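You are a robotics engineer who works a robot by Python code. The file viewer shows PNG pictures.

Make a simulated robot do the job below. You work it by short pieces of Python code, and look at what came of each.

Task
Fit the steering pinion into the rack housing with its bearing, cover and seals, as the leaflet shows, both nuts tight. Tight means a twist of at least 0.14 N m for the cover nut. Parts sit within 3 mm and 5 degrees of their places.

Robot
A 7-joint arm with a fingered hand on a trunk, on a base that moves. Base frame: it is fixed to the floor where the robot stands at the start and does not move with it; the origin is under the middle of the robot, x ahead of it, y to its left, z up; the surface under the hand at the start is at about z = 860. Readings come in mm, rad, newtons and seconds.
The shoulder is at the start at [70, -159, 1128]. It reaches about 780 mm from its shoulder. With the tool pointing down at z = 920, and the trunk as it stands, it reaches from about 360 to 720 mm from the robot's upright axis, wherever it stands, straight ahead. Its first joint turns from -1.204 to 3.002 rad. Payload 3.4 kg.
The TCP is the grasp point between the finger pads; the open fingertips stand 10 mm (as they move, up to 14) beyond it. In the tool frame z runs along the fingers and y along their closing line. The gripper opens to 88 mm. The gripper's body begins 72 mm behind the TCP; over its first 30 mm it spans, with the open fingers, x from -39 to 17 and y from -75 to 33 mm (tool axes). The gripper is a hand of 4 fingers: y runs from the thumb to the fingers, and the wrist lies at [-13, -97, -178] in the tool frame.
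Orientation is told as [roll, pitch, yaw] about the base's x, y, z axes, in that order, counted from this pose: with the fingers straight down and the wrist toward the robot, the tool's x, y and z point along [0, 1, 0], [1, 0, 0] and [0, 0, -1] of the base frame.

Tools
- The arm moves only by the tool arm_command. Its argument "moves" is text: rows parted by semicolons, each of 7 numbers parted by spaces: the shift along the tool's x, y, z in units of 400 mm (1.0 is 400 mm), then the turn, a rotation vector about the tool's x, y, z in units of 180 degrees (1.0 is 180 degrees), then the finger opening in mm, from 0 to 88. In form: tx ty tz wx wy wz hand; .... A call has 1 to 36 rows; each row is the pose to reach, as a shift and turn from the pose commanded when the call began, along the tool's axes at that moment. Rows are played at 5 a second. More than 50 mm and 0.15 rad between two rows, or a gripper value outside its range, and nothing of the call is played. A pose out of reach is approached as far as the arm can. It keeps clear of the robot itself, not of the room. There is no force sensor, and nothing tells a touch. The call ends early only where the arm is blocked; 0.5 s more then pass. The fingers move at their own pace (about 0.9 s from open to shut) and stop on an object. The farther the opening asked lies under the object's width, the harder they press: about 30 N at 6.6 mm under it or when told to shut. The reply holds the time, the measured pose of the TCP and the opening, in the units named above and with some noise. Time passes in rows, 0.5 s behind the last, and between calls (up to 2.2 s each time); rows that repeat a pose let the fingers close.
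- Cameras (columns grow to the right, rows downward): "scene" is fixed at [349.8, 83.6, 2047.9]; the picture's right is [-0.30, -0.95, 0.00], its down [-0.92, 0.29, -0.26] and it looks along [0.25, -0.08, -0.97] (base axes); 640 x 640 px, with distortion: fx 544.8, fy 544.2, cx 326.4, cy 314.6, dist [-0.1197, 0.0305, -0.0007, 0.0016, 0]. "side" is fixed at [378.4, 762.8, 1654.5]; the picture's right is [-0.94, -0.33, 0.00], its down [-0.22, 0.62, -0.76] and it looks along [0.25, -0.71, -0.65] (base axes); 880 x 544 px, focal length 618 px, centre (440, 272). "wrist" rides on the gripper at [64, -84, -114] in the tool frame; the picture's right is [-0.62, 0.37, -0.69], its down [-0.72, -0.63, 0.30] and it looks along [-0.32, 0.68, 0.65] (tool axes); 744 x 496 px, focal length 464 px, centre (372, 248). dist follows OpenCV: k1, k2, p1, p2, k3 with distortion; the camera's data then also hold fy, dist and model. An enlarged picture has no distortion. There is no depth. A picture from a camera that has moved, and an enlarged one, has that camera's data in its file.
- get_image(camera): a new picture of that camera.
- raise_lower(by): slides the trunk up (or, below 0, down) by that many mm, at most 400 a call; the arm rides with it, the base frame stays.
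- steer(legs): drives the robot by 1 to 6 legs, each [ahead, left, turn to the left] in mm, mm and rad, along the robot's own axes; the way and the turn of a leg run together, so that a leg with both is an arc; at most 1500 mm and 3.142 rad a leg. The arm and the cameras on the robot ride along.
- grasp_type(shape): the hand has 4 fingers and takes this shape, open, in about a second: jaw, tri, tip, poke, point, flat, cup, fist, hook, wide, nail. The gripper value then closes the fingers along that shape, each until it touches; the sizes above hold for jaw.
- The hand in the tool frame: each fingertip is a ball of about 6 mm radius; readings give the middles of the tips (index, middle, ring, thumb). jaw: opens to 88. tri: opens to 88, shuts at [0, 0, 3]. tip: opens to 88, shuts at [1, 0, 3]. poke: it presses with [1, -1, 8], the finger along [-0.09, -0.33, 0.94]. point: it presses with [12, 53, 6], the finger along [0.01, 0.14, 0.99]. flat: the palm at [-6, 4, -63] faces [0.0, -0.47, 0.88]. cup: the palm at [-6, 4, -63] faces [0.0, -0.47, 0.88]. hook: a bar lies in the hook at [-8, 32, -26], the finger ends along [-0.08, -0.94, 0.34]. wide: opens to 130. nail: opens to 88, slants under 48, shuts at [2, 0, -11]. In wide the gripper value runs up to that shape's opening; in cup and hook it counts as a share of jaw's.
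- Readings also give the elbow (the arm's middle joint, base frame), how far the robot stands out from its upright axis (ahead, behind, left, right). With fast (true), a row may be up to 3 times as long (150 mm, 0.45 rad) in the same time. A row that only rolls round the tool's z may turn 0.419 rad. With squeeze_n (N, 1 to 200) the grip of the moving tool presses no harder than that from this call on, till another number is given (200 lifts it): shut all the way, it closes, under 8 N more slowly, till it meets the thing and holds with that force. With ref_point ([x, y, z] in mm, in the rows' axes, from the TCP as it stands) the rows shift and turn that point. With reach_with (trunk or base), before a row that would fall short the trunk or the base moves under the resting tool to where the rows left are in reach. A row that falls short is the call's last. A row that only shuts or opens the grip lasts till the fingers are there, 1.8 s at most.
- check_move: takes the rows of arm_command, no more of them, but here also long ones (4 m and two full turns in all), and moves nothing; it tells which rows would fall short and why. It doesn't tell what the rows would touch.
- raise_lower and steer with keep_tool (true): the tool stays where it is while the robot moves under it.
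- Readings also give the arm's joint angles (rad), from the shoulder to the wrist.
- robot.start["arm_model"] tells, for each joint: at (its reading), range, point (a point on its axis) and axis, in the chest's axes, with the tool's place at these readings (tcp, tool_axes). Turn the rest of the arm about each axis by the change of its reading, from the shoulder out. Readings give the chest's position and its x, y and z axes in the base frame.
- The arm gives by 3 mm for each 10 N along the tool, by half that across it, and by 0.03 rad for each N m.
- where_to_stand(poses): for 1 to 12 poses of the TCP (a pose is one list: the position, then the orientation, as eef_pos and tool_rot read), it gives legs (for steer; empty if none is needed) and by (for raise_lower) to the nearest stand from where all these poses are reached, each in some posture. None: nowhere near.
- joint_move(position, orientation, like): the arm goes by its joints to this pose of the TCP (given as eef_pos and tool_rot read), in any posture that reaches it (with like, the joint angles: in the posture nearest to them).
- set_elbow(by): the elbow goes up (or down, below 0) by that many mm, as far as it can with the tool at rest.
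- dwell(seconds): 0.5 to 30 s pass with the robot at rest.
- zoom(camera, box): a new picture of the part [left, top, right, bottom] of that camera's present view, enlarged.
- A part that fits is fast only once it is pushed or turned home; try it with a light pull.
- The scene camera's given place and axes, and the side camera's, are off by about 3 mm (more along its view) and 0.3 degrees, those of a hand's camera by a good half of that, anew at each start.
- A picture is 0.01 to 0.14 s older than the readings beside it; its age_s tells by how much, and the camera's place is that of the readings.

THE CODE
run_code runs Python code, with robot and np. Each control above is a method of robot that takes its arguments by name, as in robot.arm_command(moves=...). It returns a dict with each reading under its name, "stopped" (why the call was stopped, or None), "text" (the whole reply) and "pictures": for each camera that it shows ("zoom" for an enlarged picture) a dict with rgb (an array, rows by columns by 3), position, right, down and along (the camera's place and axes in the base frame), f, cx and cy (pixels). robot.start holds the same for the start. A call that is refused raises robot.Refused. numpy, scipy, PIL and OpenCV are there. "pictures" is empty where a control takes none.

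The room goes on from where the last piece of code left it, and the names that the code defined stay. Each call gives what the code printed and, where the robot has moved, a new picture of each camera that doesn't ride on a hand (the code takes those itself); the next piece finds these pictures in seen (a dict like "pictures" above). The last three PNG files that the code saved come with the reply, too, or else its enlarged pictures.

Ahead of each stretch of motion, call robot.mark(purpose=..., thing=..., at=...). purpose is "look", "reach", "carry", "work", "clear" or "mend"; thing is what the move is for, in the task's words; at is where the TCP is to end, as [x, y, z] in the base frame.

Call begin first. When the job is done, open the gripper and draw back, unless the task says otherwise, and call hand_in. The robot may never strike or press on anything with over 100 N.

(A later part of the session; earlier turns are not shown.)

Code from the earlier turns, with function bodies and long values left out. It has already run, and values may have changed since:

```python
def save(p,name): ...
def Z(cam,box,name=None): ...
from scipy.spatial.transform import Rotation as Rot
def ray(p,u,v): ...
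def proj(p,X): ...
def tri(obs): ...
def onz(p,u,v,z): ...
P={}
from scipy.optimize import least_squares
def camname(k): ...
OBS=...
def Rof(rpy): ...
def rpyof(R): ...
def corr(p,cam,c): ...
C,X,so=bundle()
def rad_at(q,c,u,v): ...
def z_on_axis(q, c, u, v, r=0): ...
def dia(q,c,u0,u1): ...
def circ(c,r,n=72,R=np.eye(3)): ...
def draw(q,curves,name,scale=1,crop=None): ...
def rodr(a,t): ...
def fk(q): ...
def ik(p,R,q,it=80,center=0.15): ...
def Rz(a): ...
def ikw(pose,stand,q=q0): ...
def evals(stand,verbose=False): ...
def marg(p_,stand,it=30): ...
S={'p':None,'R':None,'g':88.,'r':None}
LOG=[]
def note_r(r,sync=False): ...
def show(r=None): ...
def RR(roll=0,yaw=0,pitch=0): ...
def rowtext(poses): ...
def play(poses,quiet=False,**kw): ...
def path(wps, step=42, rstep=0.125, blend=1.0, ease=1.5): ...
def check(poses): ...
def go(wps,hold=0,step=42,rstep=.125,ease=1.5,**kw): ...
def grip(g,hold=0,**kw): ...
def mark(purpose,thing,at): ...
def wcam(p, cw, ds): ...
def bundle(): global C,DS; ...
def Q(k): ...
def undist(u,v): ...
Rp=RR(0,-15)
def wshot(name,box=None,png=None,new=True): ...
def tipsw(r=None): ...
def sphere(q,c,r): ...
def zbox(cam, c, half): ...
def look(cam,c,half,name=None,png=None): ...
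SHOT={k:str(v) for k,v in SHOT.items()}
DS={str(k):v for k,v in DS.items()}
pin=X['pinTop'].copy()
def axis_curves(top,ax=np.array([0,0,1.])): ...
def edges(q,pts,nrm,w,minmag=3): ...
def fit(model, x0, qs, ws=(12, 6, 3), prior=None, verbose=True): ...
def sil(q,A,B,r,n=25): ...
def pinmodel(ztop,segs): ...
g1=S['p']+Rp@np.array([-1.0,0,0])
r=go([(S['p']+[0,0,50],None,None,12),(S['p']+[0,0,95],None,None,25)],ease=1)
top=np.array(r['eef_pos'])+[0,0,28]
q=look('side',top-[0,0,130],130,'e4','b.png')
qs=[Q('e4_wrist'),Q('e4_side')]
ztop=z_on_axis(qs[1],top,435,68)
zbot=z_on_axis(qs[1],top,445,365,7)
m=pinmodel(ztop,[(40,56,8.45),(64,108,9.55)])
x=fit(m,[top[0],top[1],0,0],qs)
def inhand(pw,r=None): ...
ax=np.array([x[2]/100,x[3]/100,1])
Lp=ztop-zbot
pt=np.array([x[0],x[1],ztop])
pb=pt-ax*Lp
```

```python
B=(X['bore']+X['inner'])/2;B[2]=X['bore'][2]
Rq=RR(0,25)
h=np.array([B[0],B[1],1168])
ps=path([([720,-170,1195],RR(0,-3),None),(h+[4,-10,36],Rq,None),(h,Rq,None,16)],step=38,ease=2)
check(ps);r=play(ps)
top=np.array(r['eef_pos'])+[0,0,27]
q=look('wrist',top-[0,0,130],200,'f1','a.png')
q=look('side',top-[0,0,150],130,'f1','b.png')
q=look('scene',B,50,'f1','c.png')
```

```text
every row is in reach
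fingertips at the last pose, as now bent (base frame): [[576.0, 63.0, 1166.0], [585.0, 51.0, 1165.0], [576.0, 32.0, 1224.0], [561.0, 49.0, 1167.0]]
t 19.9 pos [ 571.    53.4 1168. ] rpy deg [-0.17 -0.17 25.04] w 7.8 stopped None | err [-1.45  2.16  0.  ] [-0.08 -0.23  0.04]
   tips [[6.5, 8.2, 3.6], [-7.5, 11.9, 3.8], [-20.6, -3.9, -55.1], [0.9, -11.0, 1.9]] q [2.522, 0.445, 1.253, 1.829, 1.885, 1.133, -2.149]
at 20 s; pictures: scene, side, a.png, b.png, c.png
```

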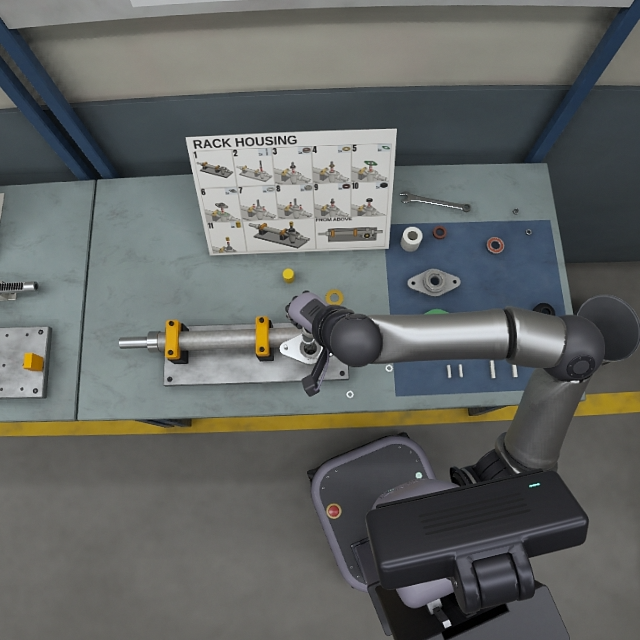

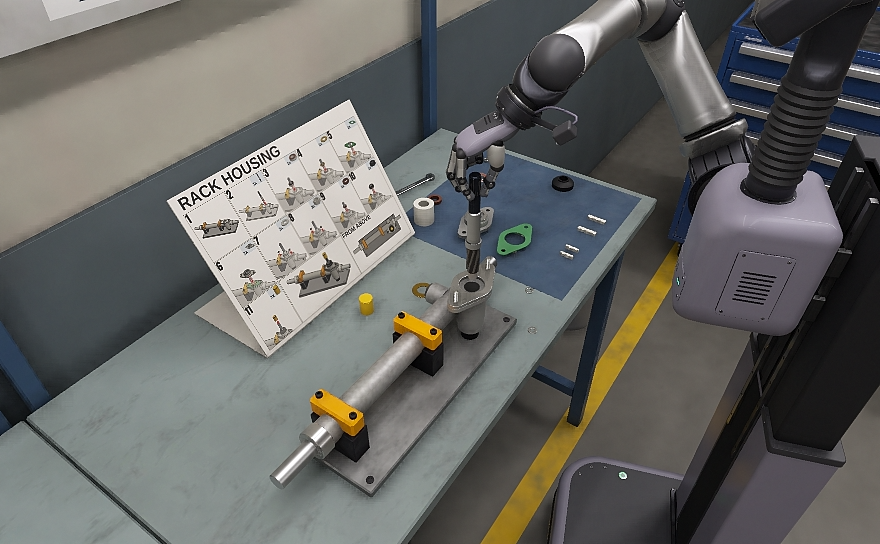

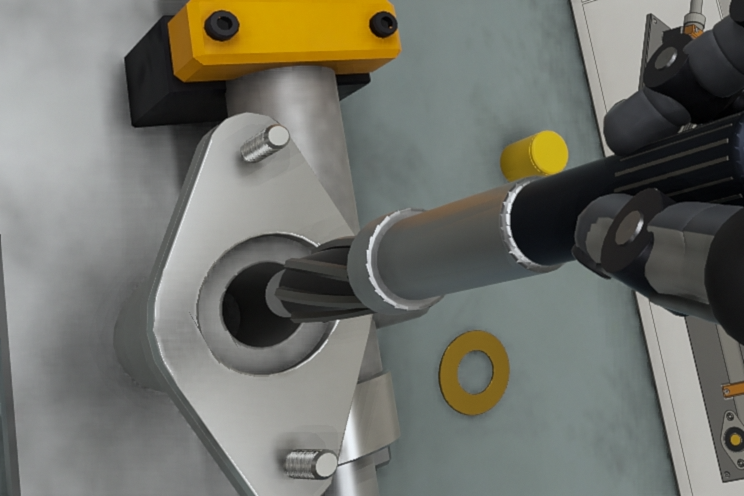

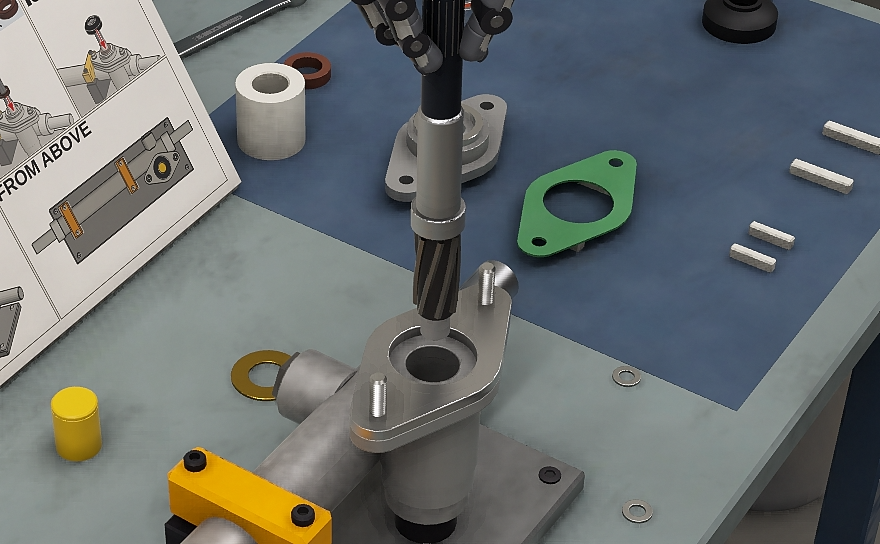

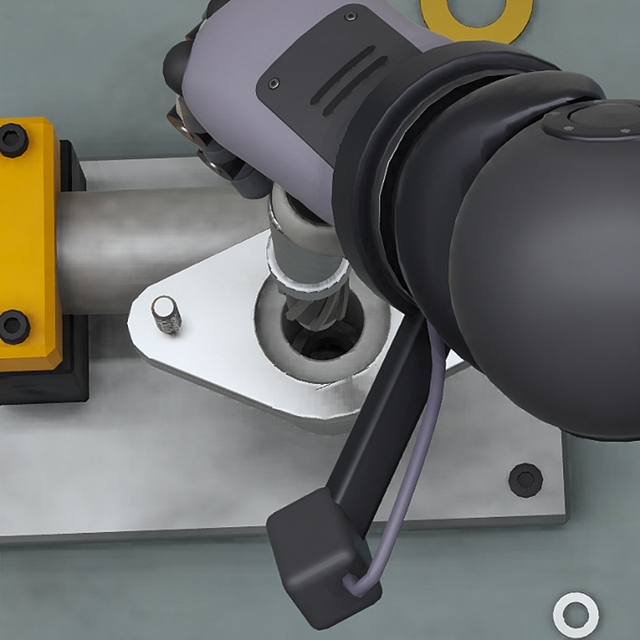

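```python
OBS['studL']+=[('f1_wrist',279.5,135.5)];OBS['studR']+=[('f1_wrist',326.5,464.5)];OBS['cap']+=[('f1_wrist',549,153)];OBS['shim']+=[('f1_wrist',475,372.5)]
OBS['clF']+=[('f1_wrist',387,21)];OBS['clN']+=[('f1_wrist',225,22)]
bundle()
print({n:X[n].round(1).tolist() for n in ('studL','studR','bore','inner','wash1','wash2','bearing')})
B=(X['bore']+X['inner']+X['studL']+X['studR'])/4;B[2]=X['bore'][2];print(B)
qs=[Q('f1_wrist'),Q('f1_side')]
m=pinmodel(top[2],[(48,56,8.45),(64,108,9.55),(116,121,12.1),(135,170,10.9)])
x=fit(m,[top[0],top[1],0,0],qs,ws=(14,8,4))
ax=np.array([x[2]/100,x[3]/100,1]);pt=np.array([x[0],x[1],top[2]]);pb=pt-ax*Lp
print('top',pt,'bottom',pb,'grip',pt-ax*27,'in hand',inhand(pt),inhand(pb))
draw(qs[0],m(x,qs[0])+[circ(pb,7.3),circ(B,21)],'a.png');draw(qs[1],m(x,qs[1])+[circ(pb,7.3),circ(B,21)],'b.png');draw(Q('f1_scene'),m(x,Q('f1_scene'))+[circ(pb,7.3)],'c.png')
```

```text
scene [-1.54 -3.05  0.75] [ 0.17 -0.12 -0.03]
side [-0.12 -0.24  0.1 ] [-0.08  0.06  0.06]
wrist [-1.34  3.16  2.3 ] [0.03 0.09 0.08]
shot ('t', 19.9) [-0.27  0.75  0.12] [ 0.09 -0.05  0.1 ]
shot ('t', 5.4) [ 0.24 -0.17  0.23] [-0.09  0.01  0.  ]
shot 0 [ 1.27 -0.41 -0.16] [ 0.05 -0.07 -0.05]
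shot 1 [-0.13 -0.6  -0.1 ] [-0.02 -0.    0.  ]
cost 24.49539171455189 248
{'studL': [586.3, 96.1, 1013.1], 'studR': [561.1, 4.1, 1013.0], 'bore': [572.9, 50.5, 991.9], 'inner': [573.2, 50.3, 985.5], 'wash1': [503.5, -105.5, 863.8], 'wash2': [474.6, -5.9, 863.8], 'bearing': [700.6, -438.0, 874.5]}
[573.39  50.24 991.92]
fit [575.5   49.95   1.26  -0.77] median px 0.74 inl [(184, 200), (191, 200)]
top [ 575.5    49.95 1195.  ] bottom [ 573.12   51.41 1006.08] grip [ 575.16   50.16 1168.  ] in hand [ -5.11   2.7  -26.98] [ -2.21   0.59 161.93]
at 20 s; pictures: a.png, b.png, c.png
```

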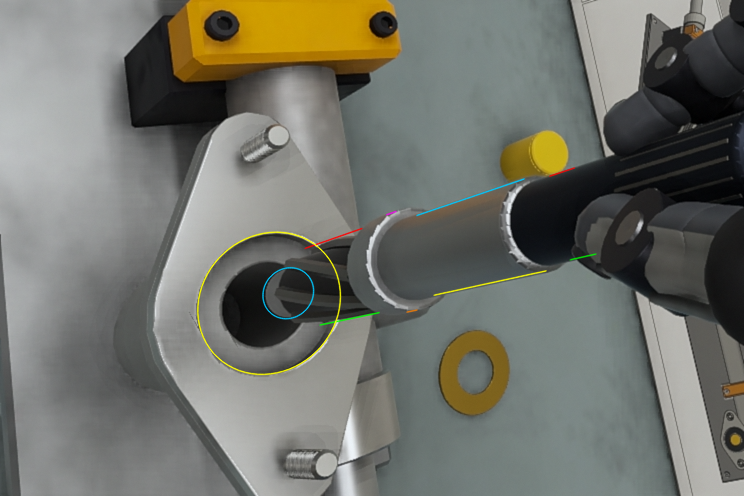

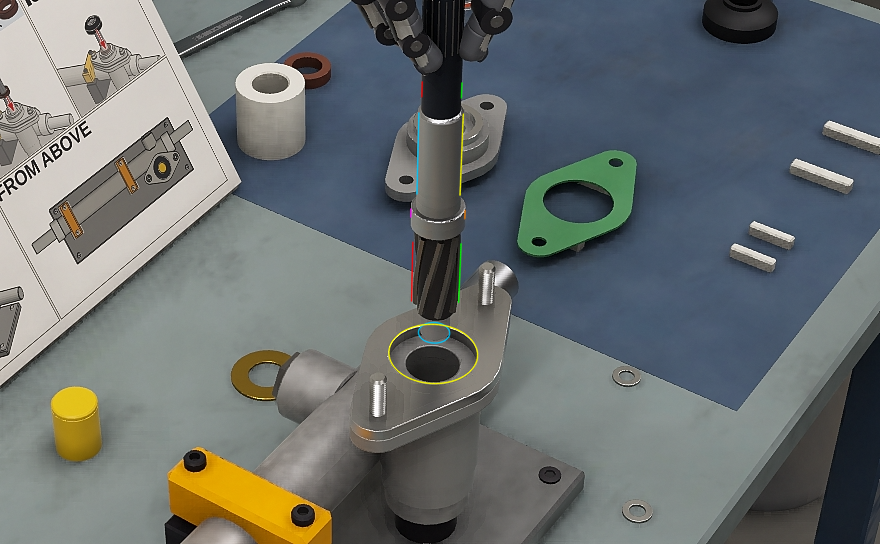

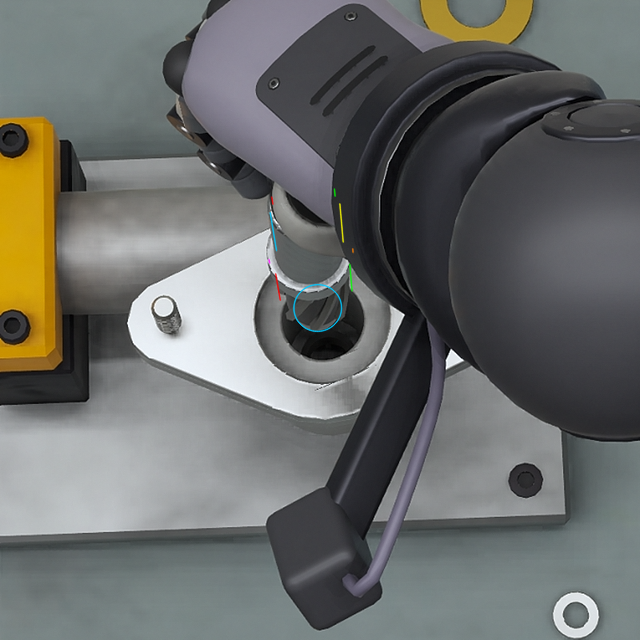

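```python
def align(ax_from,ax_to=(0,0,1)):
    a=np.array(ax_from,float);a/=np.linalg.norm(a);b=np.array(ax_to,float);b/=np.linalg.norm(b);c=np.cross(a,b);n=np.linalg.norm(c)
    return np.eye(3) if n<1e-9 else Rot.from_rotvec(c/n*np.arctan2(n,a@b)).as_matrix()
gpt=pt-ax*27
d=np.r_[B[:2]-gpt[:2],0];Rq2=align(ax)@S['R'];p0=S['p']+d
r=go([(p0-[0,0,12],Rq2,None,12),(p0-[0,0,76],None,None,14)],ease=1)
top=np.array(r['eef_pos'])+[0,0,27]
qs=[look('wrist',top-[0,0,80],200,'f2'),look('side',top-[0,0,70],110,'f2')]
m=pinmodel(top[2],[(48,56,8.45),(64,108,9.55)])
x=fit(m,[B[0],B[1],0,0],qs,ws=(10,6,4))
draw(qs[0],m(x,qs[0])+[circ(B,21)],'a.png');draw(qs[1],m(x,qs[1])+[circ(B,21),np.array([x[0],x[1],top[2]])],'b.png')
```

```text
t 21.9 pos [ 570.5   52.6 1094.9] rpy deg [-0.52 -0.4  25.1 ] w 7.7 stopped None | err [-0.18  1.28  2.9 ] [0.15 0.14 0.09]
   tips [[6.5, 8.2, 3.6], [-6.9, 12.4, 3.5], [-20.6, -3.9, -55.1], [0.9, -10.3, 1.4]] q [2.48, 0.436, 1.134, 2.004, 1.705, 0.974, -1.958]
fit [573.11  51.69   1.19  -0.97] median px 0.48 inl [(73, 100), (96, 100)]
at 22 s; pictures: scene, side, a.png, b.png
```

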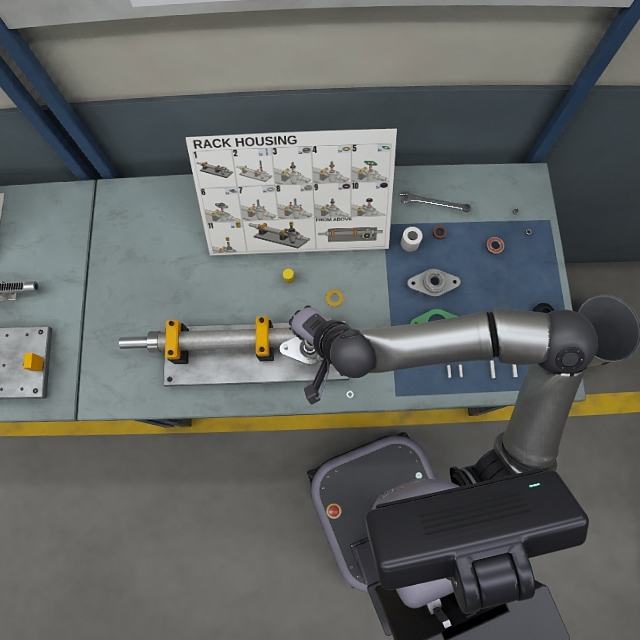

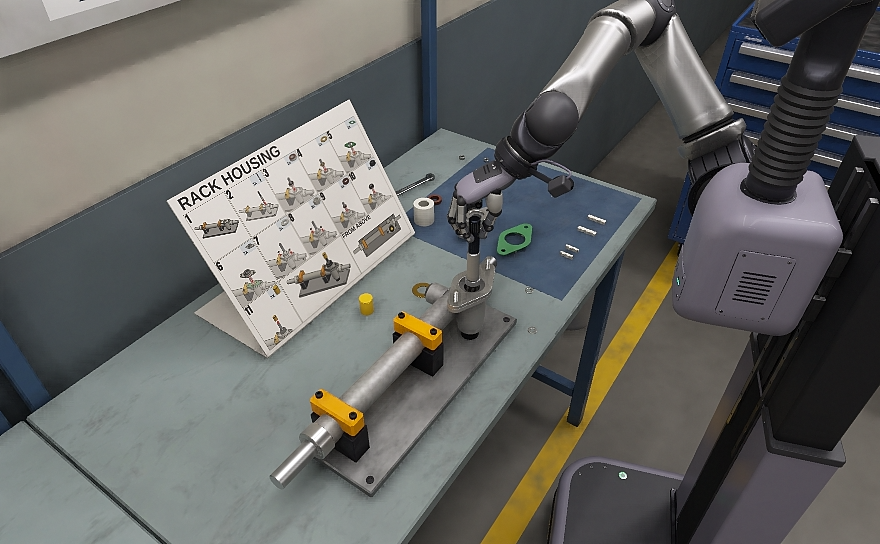

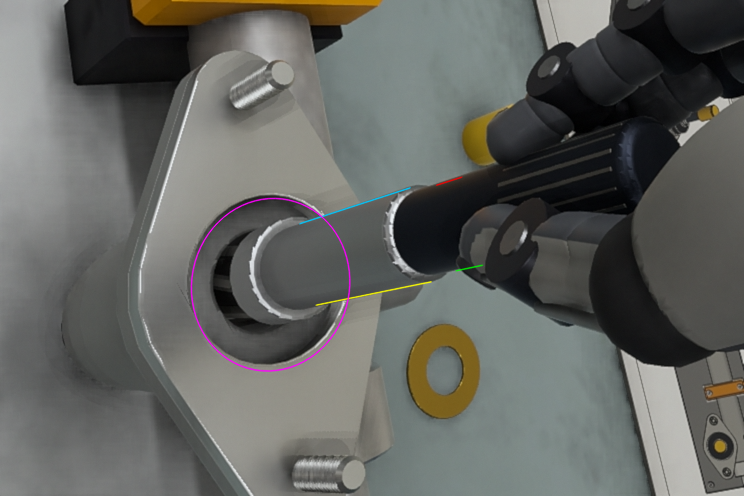

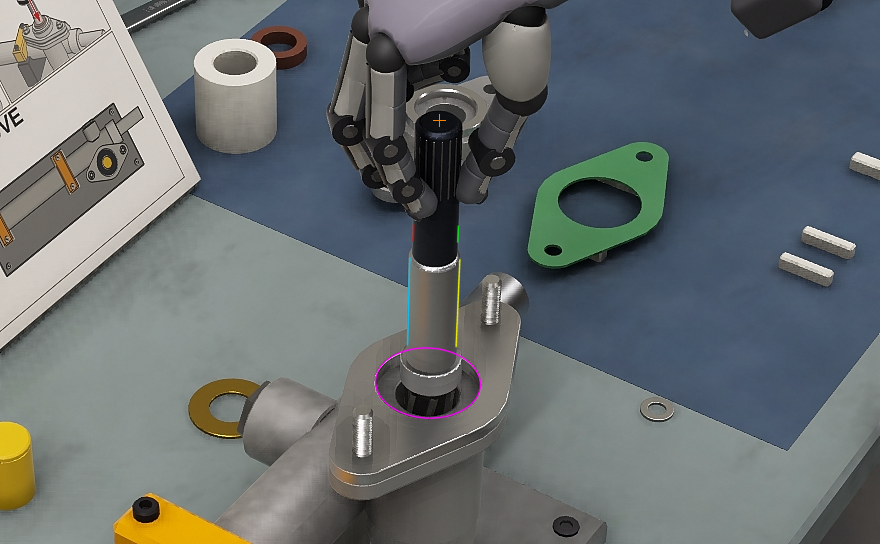

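```python
def register(k,pairs,sp=1.0,sr=.15):
    # pairs: (3-D point,u,v) -> this shot's own pose error
    def res(d):
        q=wcam(P[k],C['wrist'],d)
        return np.r_[np.concatenate([(proj(q,p)-[u,v])/1.2 for p,u,v in pairs]),d[:3]/sp,d[3:]/np.radians(sr)]
    so=least_squares(res,np.zeros(6),x_scale=[1,1,1,.003,.003,.003]);DS[SHOT[k]]=so.x;print('shot error',so.x[:3],np.degrees(so.x[3:]),'res',so.fun[:-6]*1.2);return Q(k)
qs[0]=register('f2_wrist',[(X['studL'],282.5,75),(X['studR'],353,473.5),(X['shim'],444.5,370.5)])
x=fit(m,[B[0],B[1],0,0],qs,ws=(10,6,4))
ax=np.array([x[2]/100,x[3]/100,1]);pt=np.array([x[0],x[1],top[2]])
print('top',pt-B,'collar',pt-ax*118-B,'bottom',pt-ax*Lp-B)
```

```text
shot error [-0.89 -1.19  2.16] [-0.02 -0.01 -0.04] res [ 0.5  -1.63 -0.06  1.89  0.18 -0.37]
fit [573.31  50.88   0.99  -0.34] median px 0.49 inl [(85, 100), (97, 100)]
top [ -0.08   0.64 129.98] collar [-1.25  1.04 11.98] bottom [ -1.95   1.28 -58.94]
at 22 s; pictures: none, as the robot has not moved
```

```python
s=robot.start;Rs=Rof(s['tool_rot']);w=s['pictures']['wrist']
CAMP=Rs.T@(w['position']-np.array(s['eef_pos']));CAMR=Rs.T@np.stack([w['right'],w['down'],w['along']],1);print(CAMP)
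def tcp_of(p):
    R=np.stack([p['right'],p['down'],p['along']],1)@CAMR.T;U,_,Vt=np.linalg.svd(R);R=U@Vt
    return p['position']-R@CAMP,R
for k in('f1_wrist','f2_wrist'): t,R=tcp_of(P[k]);print(k,t,np.degrees(rpyof(R)),P[k]['age_s'])
q=look('wrist',top-[0,0,80],200,'f3','a.png');t,R=tcp_of(P['f3_wrist']);print(t,np.degrees(rpyof(R)),P['f3_wrist']['age_s'],S['p'])
r=S['r'];print(r['eef_pos'],r['chest position'],r['robot x, y, heading'],r['trunk travel left (down, up)'])
for L in LOG:
    xk,Rk,_,_=fk(np.array(L['joint angles']));Ca=np.array(L['chest axes']).T
    print(L['t'],np.array(L['eef_pos'])-(Rz(.078)@xk+[141.8,-42,1127]),L['chest position'],L['robot x, y, heading'])
```

```text
[  66.38  -83.25 -115.72]
f1_wrist [ 572.96   50.18 1167.33] [-0.12 -0.21 24.95] 0.031
f2_wrist [ 572.01   53.22 1091.55] [-0.42 -0.4  25.07] 0.039
[ 572.01   53.22 1091.55] [-0.42 -0.4  25.07] 0.039 [ 570.68   51.32 1092.  ]
[570.5, 52.6, 1094.9] [142.9, -38.7, 1127.8] [141.7, -44.3, 0.077] [-750.0, 90.0]
1.8 [ 1.41 -0.09 -0.56] [141.9, -41.1, 1126.8] [141.6, -44.3, 0.077]
5.4 [ 1.1  -0.03 -1.5 ] [142.2, -41.3, 1126.9] [141.7, -44.3, 0.077]
7.8 [ 0.71  1.36 -0.42] [142.4, -41.3, 1126.9] [141.7, -44.3, 0.077]
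8.7 [ 0.64  0.55 -0.62] [142.3, -41.4, 1126.9] [141.7, -44.3, 0.077]
14.4 [-0.27  1.27 -0.06] [142.4, -41.4, 1126.9] [141.7, -44.3, 0.077]
16.4 [ 1.42 -0.89 -1.07] [143.0, -41.9, 1128.4] [141.7, -44.3, 0.077]
19.9 [ 0.18  1.19 -1.15] [142.8, -38.7, 1127.8] [141.7, -44.3, 0.077]
21.9 [ 1.12 -0.08  0.76] [142.9, -38.7, 1127.8] [141.7, -44.3, 0.077]
at 22 s; pictures: a.png
```

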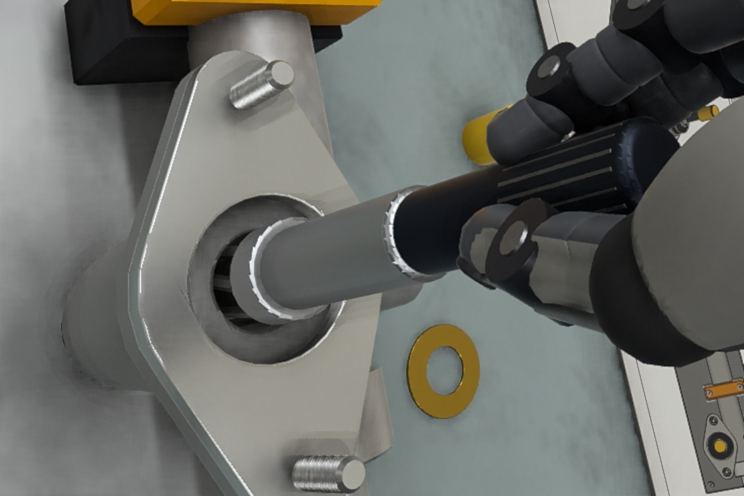

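```python
CAMP=np.array([64,-84,-114.])
rd={'0':robot.start,'1':LOG[0]}
for L in LOG: rd[str(('t',L['t']))]=L
# mean nominal camera axes in the tool frame
Ms=[Rof(rd[SHOT[k]]['tool_rot']).T@np.stack([P[k]['right'],P[k]['down'],P[k]['along']],1) for k in ('h_wrist','a1_wrist','d1_wrist','e1_wrist','e2_wrist','e3_wrist','e4_wrist','f1_wrist','f2_wrist')]
U,_,Vt=np.linalg.svd(np.mean(Ms,0));CAMR=U@Vt;print([np.degrees(Rot.from_matrix(CAMR.T@M).as_rotvec()).round(2).tolist() for M in Ms])
print(np.array([Rof(rd[SHOT[k]]['tool_rot']).T@(P[k]['position']-rd[SHOT[k]]['eef_pos']) for k in ('h_wrist','a1_wrist','d1_wrist','e1_wrist','e2_wrist','e3_wrist','e4_wrist','f1_wrist','f2_wrist')]))
def repose(p,r):
    if p.get('reposed'): return
    R=Rof(r['tool_rot']);p['given']=(p['position'].copy(),p['right'].copy(),p['down'].copy(),p['along'].copy())
    p['position']=np.array(r['eef_pos'])+R@CAMP;p['right'],p['down'],p['along']=(R@CAMR).T;p['reposed']=True
for k in P:
    if 'wrist' in k and SHOT[k] in rd: repose(P[k],rd[SHOT[k]])
def look(cam,c,half,name=None,png=None):
    name=(name or 'tmp')+'_'+cam;P[name]=Z(cam,zbox(cam,np.array(c,float),half),png)
    if cam=='wrist': SHOT[name]=str(('t',S['r']['t']));repose(P[name],S['r'])
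    return Q(name)
OBS['studL']+=[('f2_wrist',282.5,75)];OBS['studR']+=[('f2_wrist',353,473.5)];OBS['shim']+=[('f2_wrist',444.5,370.5)]
SIG={'0':(1.5,.15)}
bundle();print({n:X[n].round(1).tolist() for n in X})
S['p']=S['p']+[-.6,1.8,1.6]
```

```text
[[-0.02, -0.0, -0.11], [0.01, -0.01, -0.0], [0.04, 0.04, -0.07], [-0.05, 0.01, 0.04], [-0.04, -0.02, 0.04], [0.07, 0.05, -0.02], [0.03, -0.03, 0.16], [-0.04, 0.02, -0.01], [-0.0, -0.06, -0.03]]
[[  66.38  -83.25 -115.72]
 [  66.32  -82.15 -114.89]
 [  65.62  -84.61 -114.8 ]
 [  65.47  -83.22 -113.3 ]
 [  65.59  -83.15 -113.4 ]
 [  65.79  -81.24 -113.21]
 [  65.47  -84.59 -113.23]
 [  62.67  -82.8  -115.04]
 [  66.17  -81.6  -112.47]]
scene [-0.95 -1.8  -0.92] [ 0.19 -0.14 -0.13]
side [ 2.17  0.85 -1.62] [-0.05 -0.03  0.01]
wrist [-1.77  1.85  0.7 ] [ 0.12  0.13 -0.01]
shot ('t', 19.9) [ 0.51 -0.53  0.21] [-0.1  -0.12  0.07]
shot ('t', 21.9) [-0.45  0.39  0.08] [ 0.08  0.03 -0.02]
shot ('t', 5.4) [-0.19 -0.17 -0.02] [-0.08  0.02 -0.01]
shot 0 [0.61 0.26 0.16] [ 0.02 -0.05 -0.  ]
shot 1 [ 0.35  0.24 -0.26] [ 0.07 -0.04  0.02]
cost 23.021188254933335 260
{'studL': [585.2, 96.3, 1012.7], 'studR': [560.2, 4.2, 1012.7], 'bore': [571.9, 50.6, 991.6], 'inner': [572.2, 50.4, 985.1], 'nutA': [770.8, -523.5, 869.1], 'nutB': [710.7, -531.8, 869.1], 'bearing': [700.7, -438.3, 874.3], 'matFR': [725.2, -598.3, 863.2], 'covL': [669.0, -219.9, 877.1], 'covR': [644.1, -312.1, 877.1], 'covTop': [656.5, -265.4, 892.9], 'gasL': [577.9, -195.1, 871.6], 'gasR': [553.0, -287.2, 871.6], 'gasC': [565.4, -241.2, 871.6], 'wash1': [502.8, -105.7, 863.4], 'wash2': [473.7, -5.9, 863.4], 'scrNR': [521.0, -2.9, 877.0], 'cap': [769.6, 45.3, 894.2], 'shim': [693.0, -40.0, 863.7], 'clF': [663.9, 128.7, 965.9], 'clN': [604.4, 144.8, 965.9], 'cl2F': [713.2, 311.2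, 965.8], 'cl2N': [653.7, 327.4, 965.9], 'scrNL': [620.1, 362.1, 877.0], 'boot': [512.1, -483.6, 884.0], 'pinTop': [768.9, -250.0, 1051.2], 'seal': [771.2, -325.0, 871.6]}
at 22 s; pictures: none, as the robot has not moved
```

```python
B=(X['bore']+X['inner']+X['studL']+X['studR'])/4;B[2]=X['bore'][2]
qs=[Q('f2_wrist'),Q('f2_side')]
x=fit(m,[B[0],B[1],0,0],qs,ws=(10,6,4))
ax=np.array([x[2]/100,x[3]/100,1]);pt=np.array([x[0],x[1],top[2]]);print(B,'grip',pt-ax*27-B,'bottom',pt-ax*Lp-B)
gpt=pt-ax*27;d=np.r_[B[:2]-gpt[:2],0];Rq3=align(ax)@S['R'];p0=S['p']+d
r=go([(p0-[0,0,4],Rq3,None,5),(p0-[0,0,26],None,None,6)],ease=1)
top=np.array(r['eef_pos'])+[0,0,27]
qs=[look('wrist',top-[0,0,80],200,'f4','a.png'),look('side',top-[0,0,70],110,'f4','b.png')]
print(proj(qs[1],np.r_[B[:2],top[2]]))
```

```text
fit [572.22  51.37   0.77   0.54] median px 0.49 inl [(87, 100), (94, 100)]
[572.38  50.37 991.57] grip [ -0.37   0.85 103.33] bottom [ -1.62  -0.02 -58.59]
t 23.5 pos [ 570.1   53.1 1071.7] rpy deg [-0.52 -1.09 25.04] w 7.7 stopped None | err [-0.35  0.83  4.1 ] [ 0.13 -0.04  0.04]
   tips [[6.5, 8.2, 3.6], [-6.9, 12.4, 3.5], [-20.6, -3.9, -55.1], [0.9, -10.3, 1.4]] q [2.461, 0.428, 1.094, 2.051, 1.618, 0.93, -1.88]
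[441.68 124.74]
at 23 s; pictures: scene, side, a.png, b.png
```

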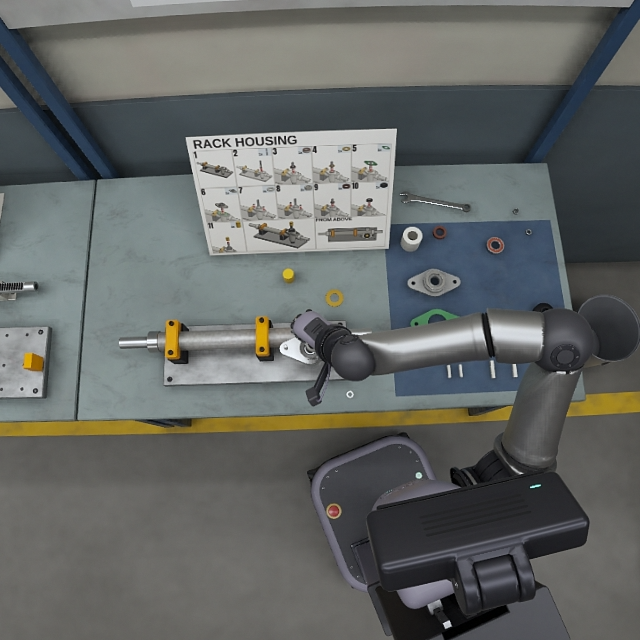

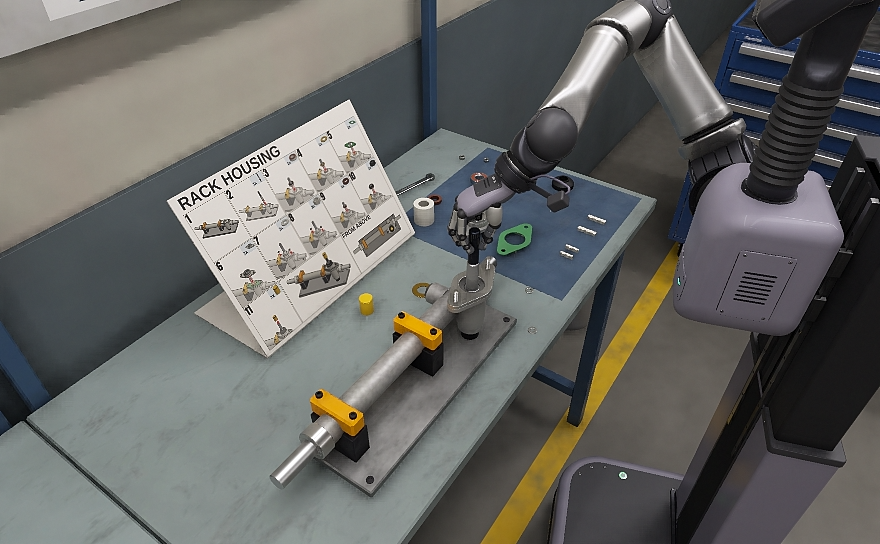

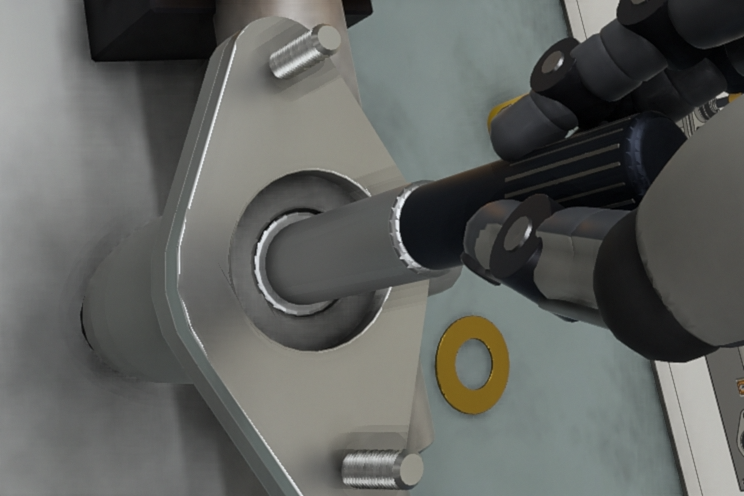

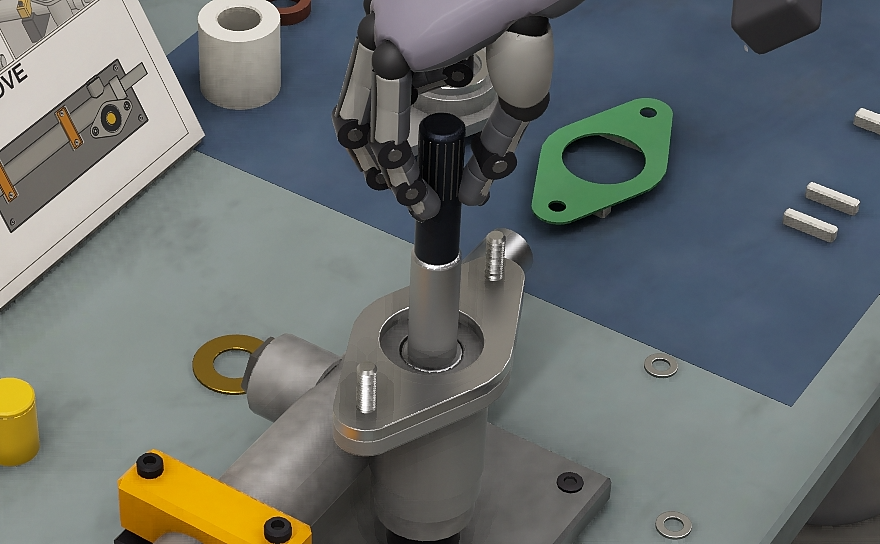

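```python
mark('clear','steering pinion',S['p']+[0,0,65])
p0=S['p'].copy()
r=play([(p0+[0,0,2],S['R'],40)],quiet=True)
Rb=RR(30,-35);brg=X['bearing'].copy()
hb=brg+[0,0,55]
ps=path([(p0+[0,0,62],None,56,30),([610,-60,1135],RR(8,8),60),([685,-380,1000],Rb,80),(hb,Rb,80,30)],step=46,rstep=.135)
check(ps)
mark('reach','bearing',brg+[0,0,-2])
r=play(ps)
r=robot.grasp_type(shape='tip');note_r(r);S['g']=88;show(r)
q=look('wrist',brg,372,'g1');draw(q,[circ(brg,21),circ(X['nutA'],7),circ(X['nutB'],7)],'a.png')
q=look('side',hb+[0,0,20],75,'g1');draw(q,[circ(brg,21)]+[sphere(q,t,6) for t in tipsw()],'b.png')
```

```text
every row is in reach
fingertips at the last pose, as now bent (base frame): [[718.0, -440.0, 930.0], [714.0, -452.0, 921.0], [672.0, -473.0, 965.0], [687.0, -426.0, 926.0]]
t 29.0 pos [ 700.7 -436.2  929. ] rpy deg [ 30.31   0.   -34.89] w 79.8 stopped None | err [ 0.05  2.13 -0.29] [ 0.25 -0.18  0.11]
   tips [[7.1, 46.1, 2.3], [-6.9, 46.5, 2.3], [-20.0, -6.1, -47.2], [0.1, -46.7, 1.7]] q [2.45, 1.574, 0.534, 1.618, 1.375, 0.616, -2.121]
t 29.9 pos [ 700.7 -436.1  928.9] rpy deg [ 30.31   0.   -34.89] w 84.5 stopped None | err [ 0.05  2.23 -0.39] [ 0.25 -0.18  0.11]
   tips [[0.2, 49.4, 2.4], [-7.4, -1.9, -34.8], [-20.0, -6.1, -47.2], [0.9, -49.9, 1.1]] q [2.45, 1.574, 0.534, 1.618, 1.375, 0.616, -2.121]
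at 30 s; pictures: scene, side, a.png, b.png
```

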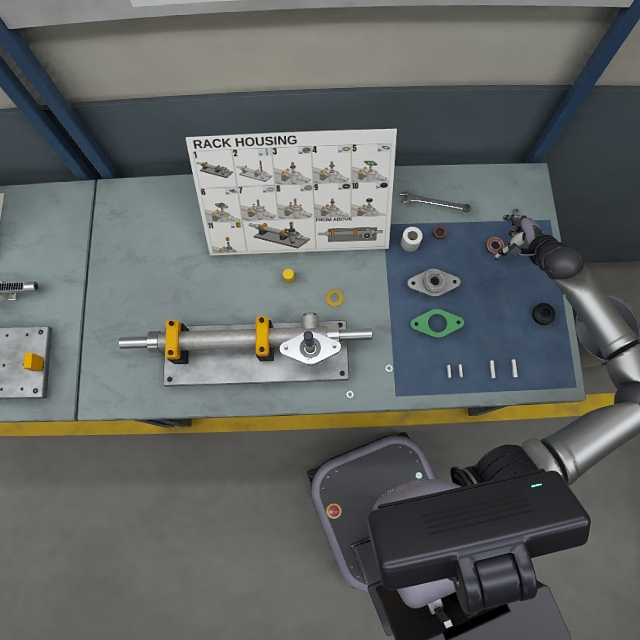

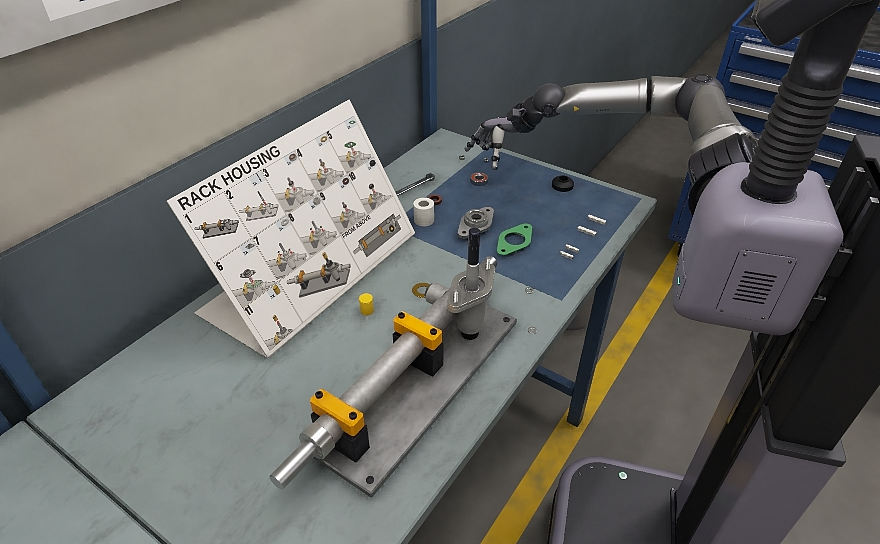

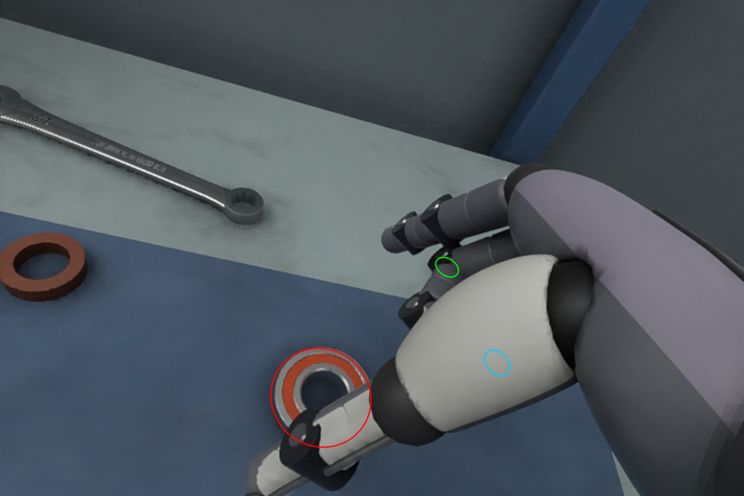

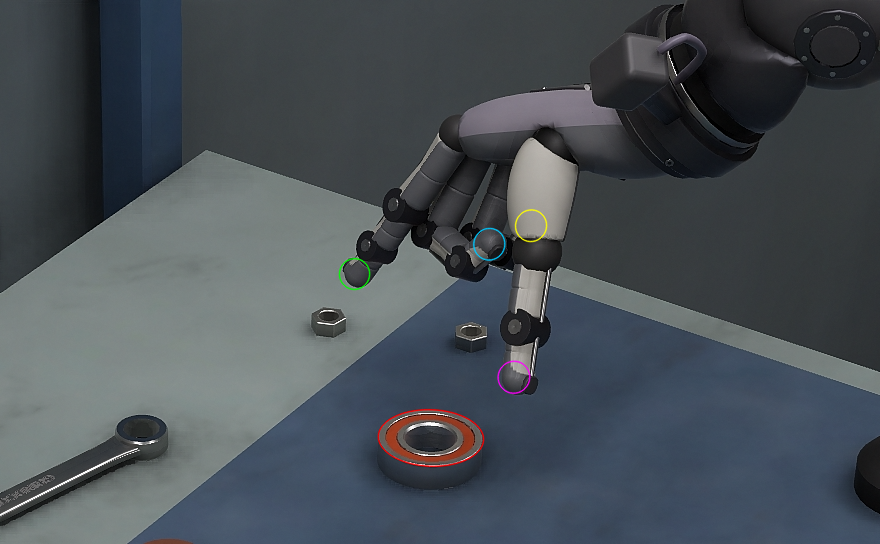

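```python
q=look('wrist',brg+[0,0,15],150,'g2');draw(q,[circ(brg,20.7),circ(brg,10.4)]+[sphere(q,t,6) for t in tipsw()[:1]],'a.png')
q=look('scene',hb+[0,-20,20],50,'g2');draw(q,[circ(brg,20.7)]+[sphere(q,t,6) for t in tipsw()],'b.png')
q=Q('g1_side')
# side-view joints of the curled middle finger, taken in its plane x=-8 of the tool
def on_tool_x(q,u,v,xt,r=None):
    r=r or S['r'];R=Rof(r['tool_rot']);o,d=ray(q,u,v);o=R.T@(o-r['eef_pos']);d=R.T@d;return o+d*(xt-o[0])/d[0]
print('mid DIP',on_tool_x(q,459,264,-1),'mid PIP',on_tool_x(q,423,235,-1),'idx MCP',on_tool_x(q,455,131,9),'idx PIP',on_tool_x(q,398,205,11),'idx DIP',on_tool_x(q,371,245,9),'thumb IP',on_tool_x(q,517,328,8),'thumb MCP',on_tool_x(q,537,252,0),'web',on_tool_x(q,510,160,12))
def arc(c,r,a0,a1,n=40,R=np.eye(3)):
    a=np.radians(np.linspace(a0,a1,n));return np.asarray(c)+r*np.stack([np.cos(a),np.sin(a),0*a],1)@R.T
# the pinion as it stands now
qs=[look('side',np.r_[B[:2],1050],110,'g3'),look('scene',np.r_[B[:2],1050],50,'g3','c.png')]
m=pinmodel(1099,[(8,54,8.45),(64,100,9.55)]);x=fit(m,[B[0],B[1],0,0],qs,ws=(10,6,4));print(B)
```

```text
mid DIP [ -1.     2.18 -23.26] mid PIP [ -1.   25.9 -25.1] idx MCP [  9.    24.61 -67.17] idx PIP [ 11.    33.57 -31.87] idx DIP [  9.    39.57 -12.64] thumb IP [  8.   -46.65 -16.62] thumb MCP [  0.   -32.16 -43.32] web [ 12.   -10.35 -69.13]
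fit [571.89  50.77  -0.29   0.55] median px 0.91 inl [(98, 100), (97, 100)]
[572.38  50.37 991.57]
at 30 s; pictures: a.png, b.png, c.png
```

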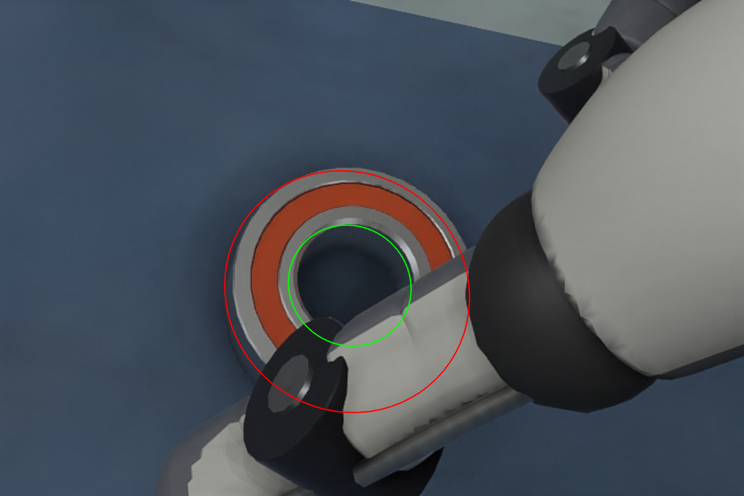

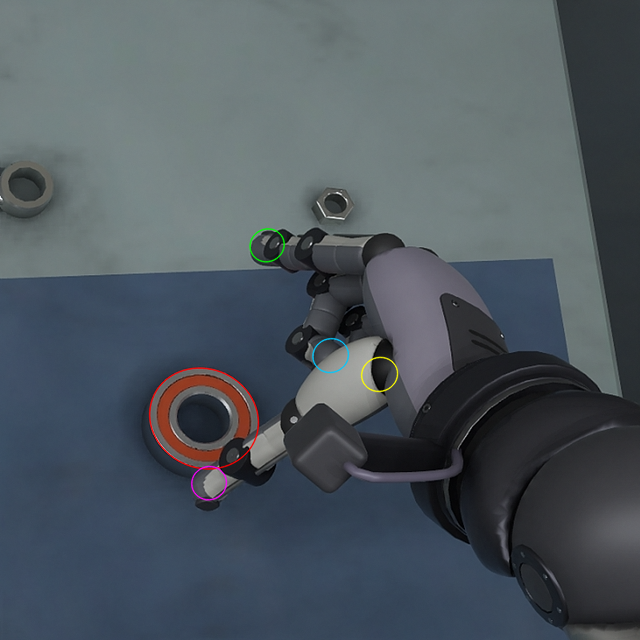

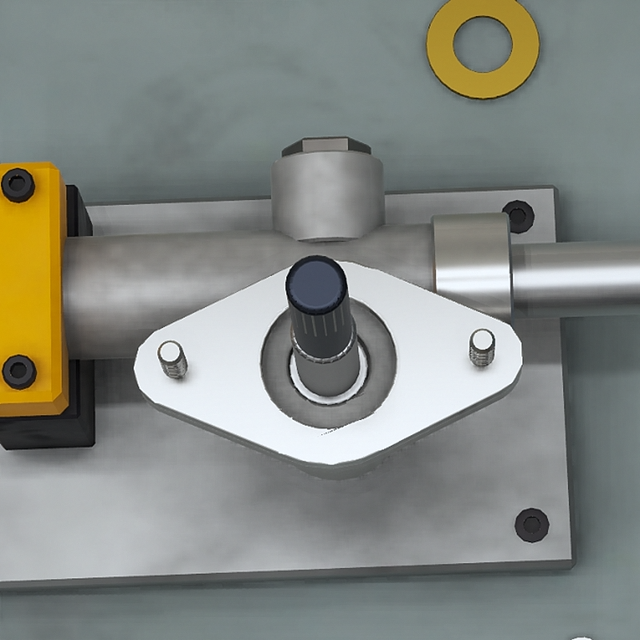

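```python
q=Q('g2_wrist')
mb=lambda x,q:[arc([x[0],x[1],brg[2]],17.9,0,150),arc([x[0],x[1],brg[2]],13.3,0,150)]
print(rad_at(Q('n_scene'),X['bearing'],258,481),rad_at(Q('n_scene'),X['bearing'],244,481))
mb=lambda x,q:[arc([x[0],x[1],brg[2]],17.6+x[2],-40,130),arc([x[0],x[1],brg[2]],13.3+x[3],-40,130)]
x=fit(mb,[brg[0],brg[1]-1.3,0,0],[q],ws=(8,5,3));draw(q,mb(x,q),'a.png')
app=np.array([x[0],x[1],brg[2]]);off=S['p']-np.array(S['r']['eef_pos']);print(app,off)
Rb=RR(35,-35);PIN=np.array([.8,0,3.])
tg=app+off+[0,0,-3.5]-Rb@PIN;print(tg)
```

```text
17.495493784857093 13.225912868990912
fit [ 701.21 -439.62    0.28   -0.07] median px 0.43 inl [(77, 80)]
[ 701.21 -439.62  874.29] [-0.05 -2.23  0.39]
[ 699.8  -443.79  873.18]
at 30 s; pictures: a.png
```

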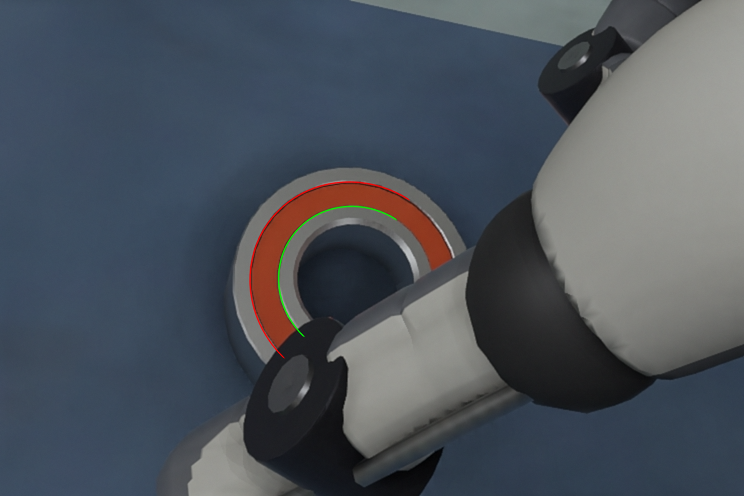

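```python
r=go([(tg+[0,0,18],Rb,58,22),(tg,Rb,54,10)],ease=1)
q=look('wrist',brg,150,'g4');x=fit(mb,[app[0],app[1],0,0],[q],ws=(8,5,3));draw(q,mb(x,q)+[sphere(q,t,6) for t in tipsw()[[0,3]]],'a.png')
tw=tipsw();print('tips',tw[[0,3]],'mid',tw[[0,3]].mean(0)-[x[0],x[1],brg[2]])
q=look('side',brg+[0,0,10],60,'g4');draw(q,[circ(brg,21)]+[sphere(q,t,6) for t in tipsw()[[0,3]]],'b.png')
q=look('scene',brg,45,'g4');draw(q,[circ(brg,20.7)]+[sphere(q,t,6) for t in tipsw()[[0,3]]],'c.png')
```

```text
t 31.5 pos [ 701.  -443.8  871.9] rpy deg [ 35.24  -0.23 -34.89] w 53.2 stopped None | err [ 1.2  -0.01 -1.28] [ 0.06 -0.32  0.11]
   tips [[0.3, 32.2, 3.1], [-7.0, -2.7, -40.5], [-20.7, -5.7, -46.5], [0.4, -32.9, 2.6]] q [2.297, 1.491, 0.414, 1.522, 1.599, 0.281, -2.218]
numpy/_core/fromnumeric.py:3860: RuntimeWarning: Mean of empty slice.
  return _methods._mean(a, axis=axis, dtype=dtype,
numpy/_core/_methods.py:144: RuntimeWarning: invalid value encountered in scalar divide
  ret = ret.dtype.type(ret / rcount)
fit [ 701.21 -439.62    0.      0.  ] median px nan inl [(0, 80)]
tips [[ 728.58 -460.56  869.67]
 [ 675.07 -423.49  869.88]] mid [ 0.62 -2.41 -4.52]
at 32 s; pictures: scene, side, a.png, b.png, c.png
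```

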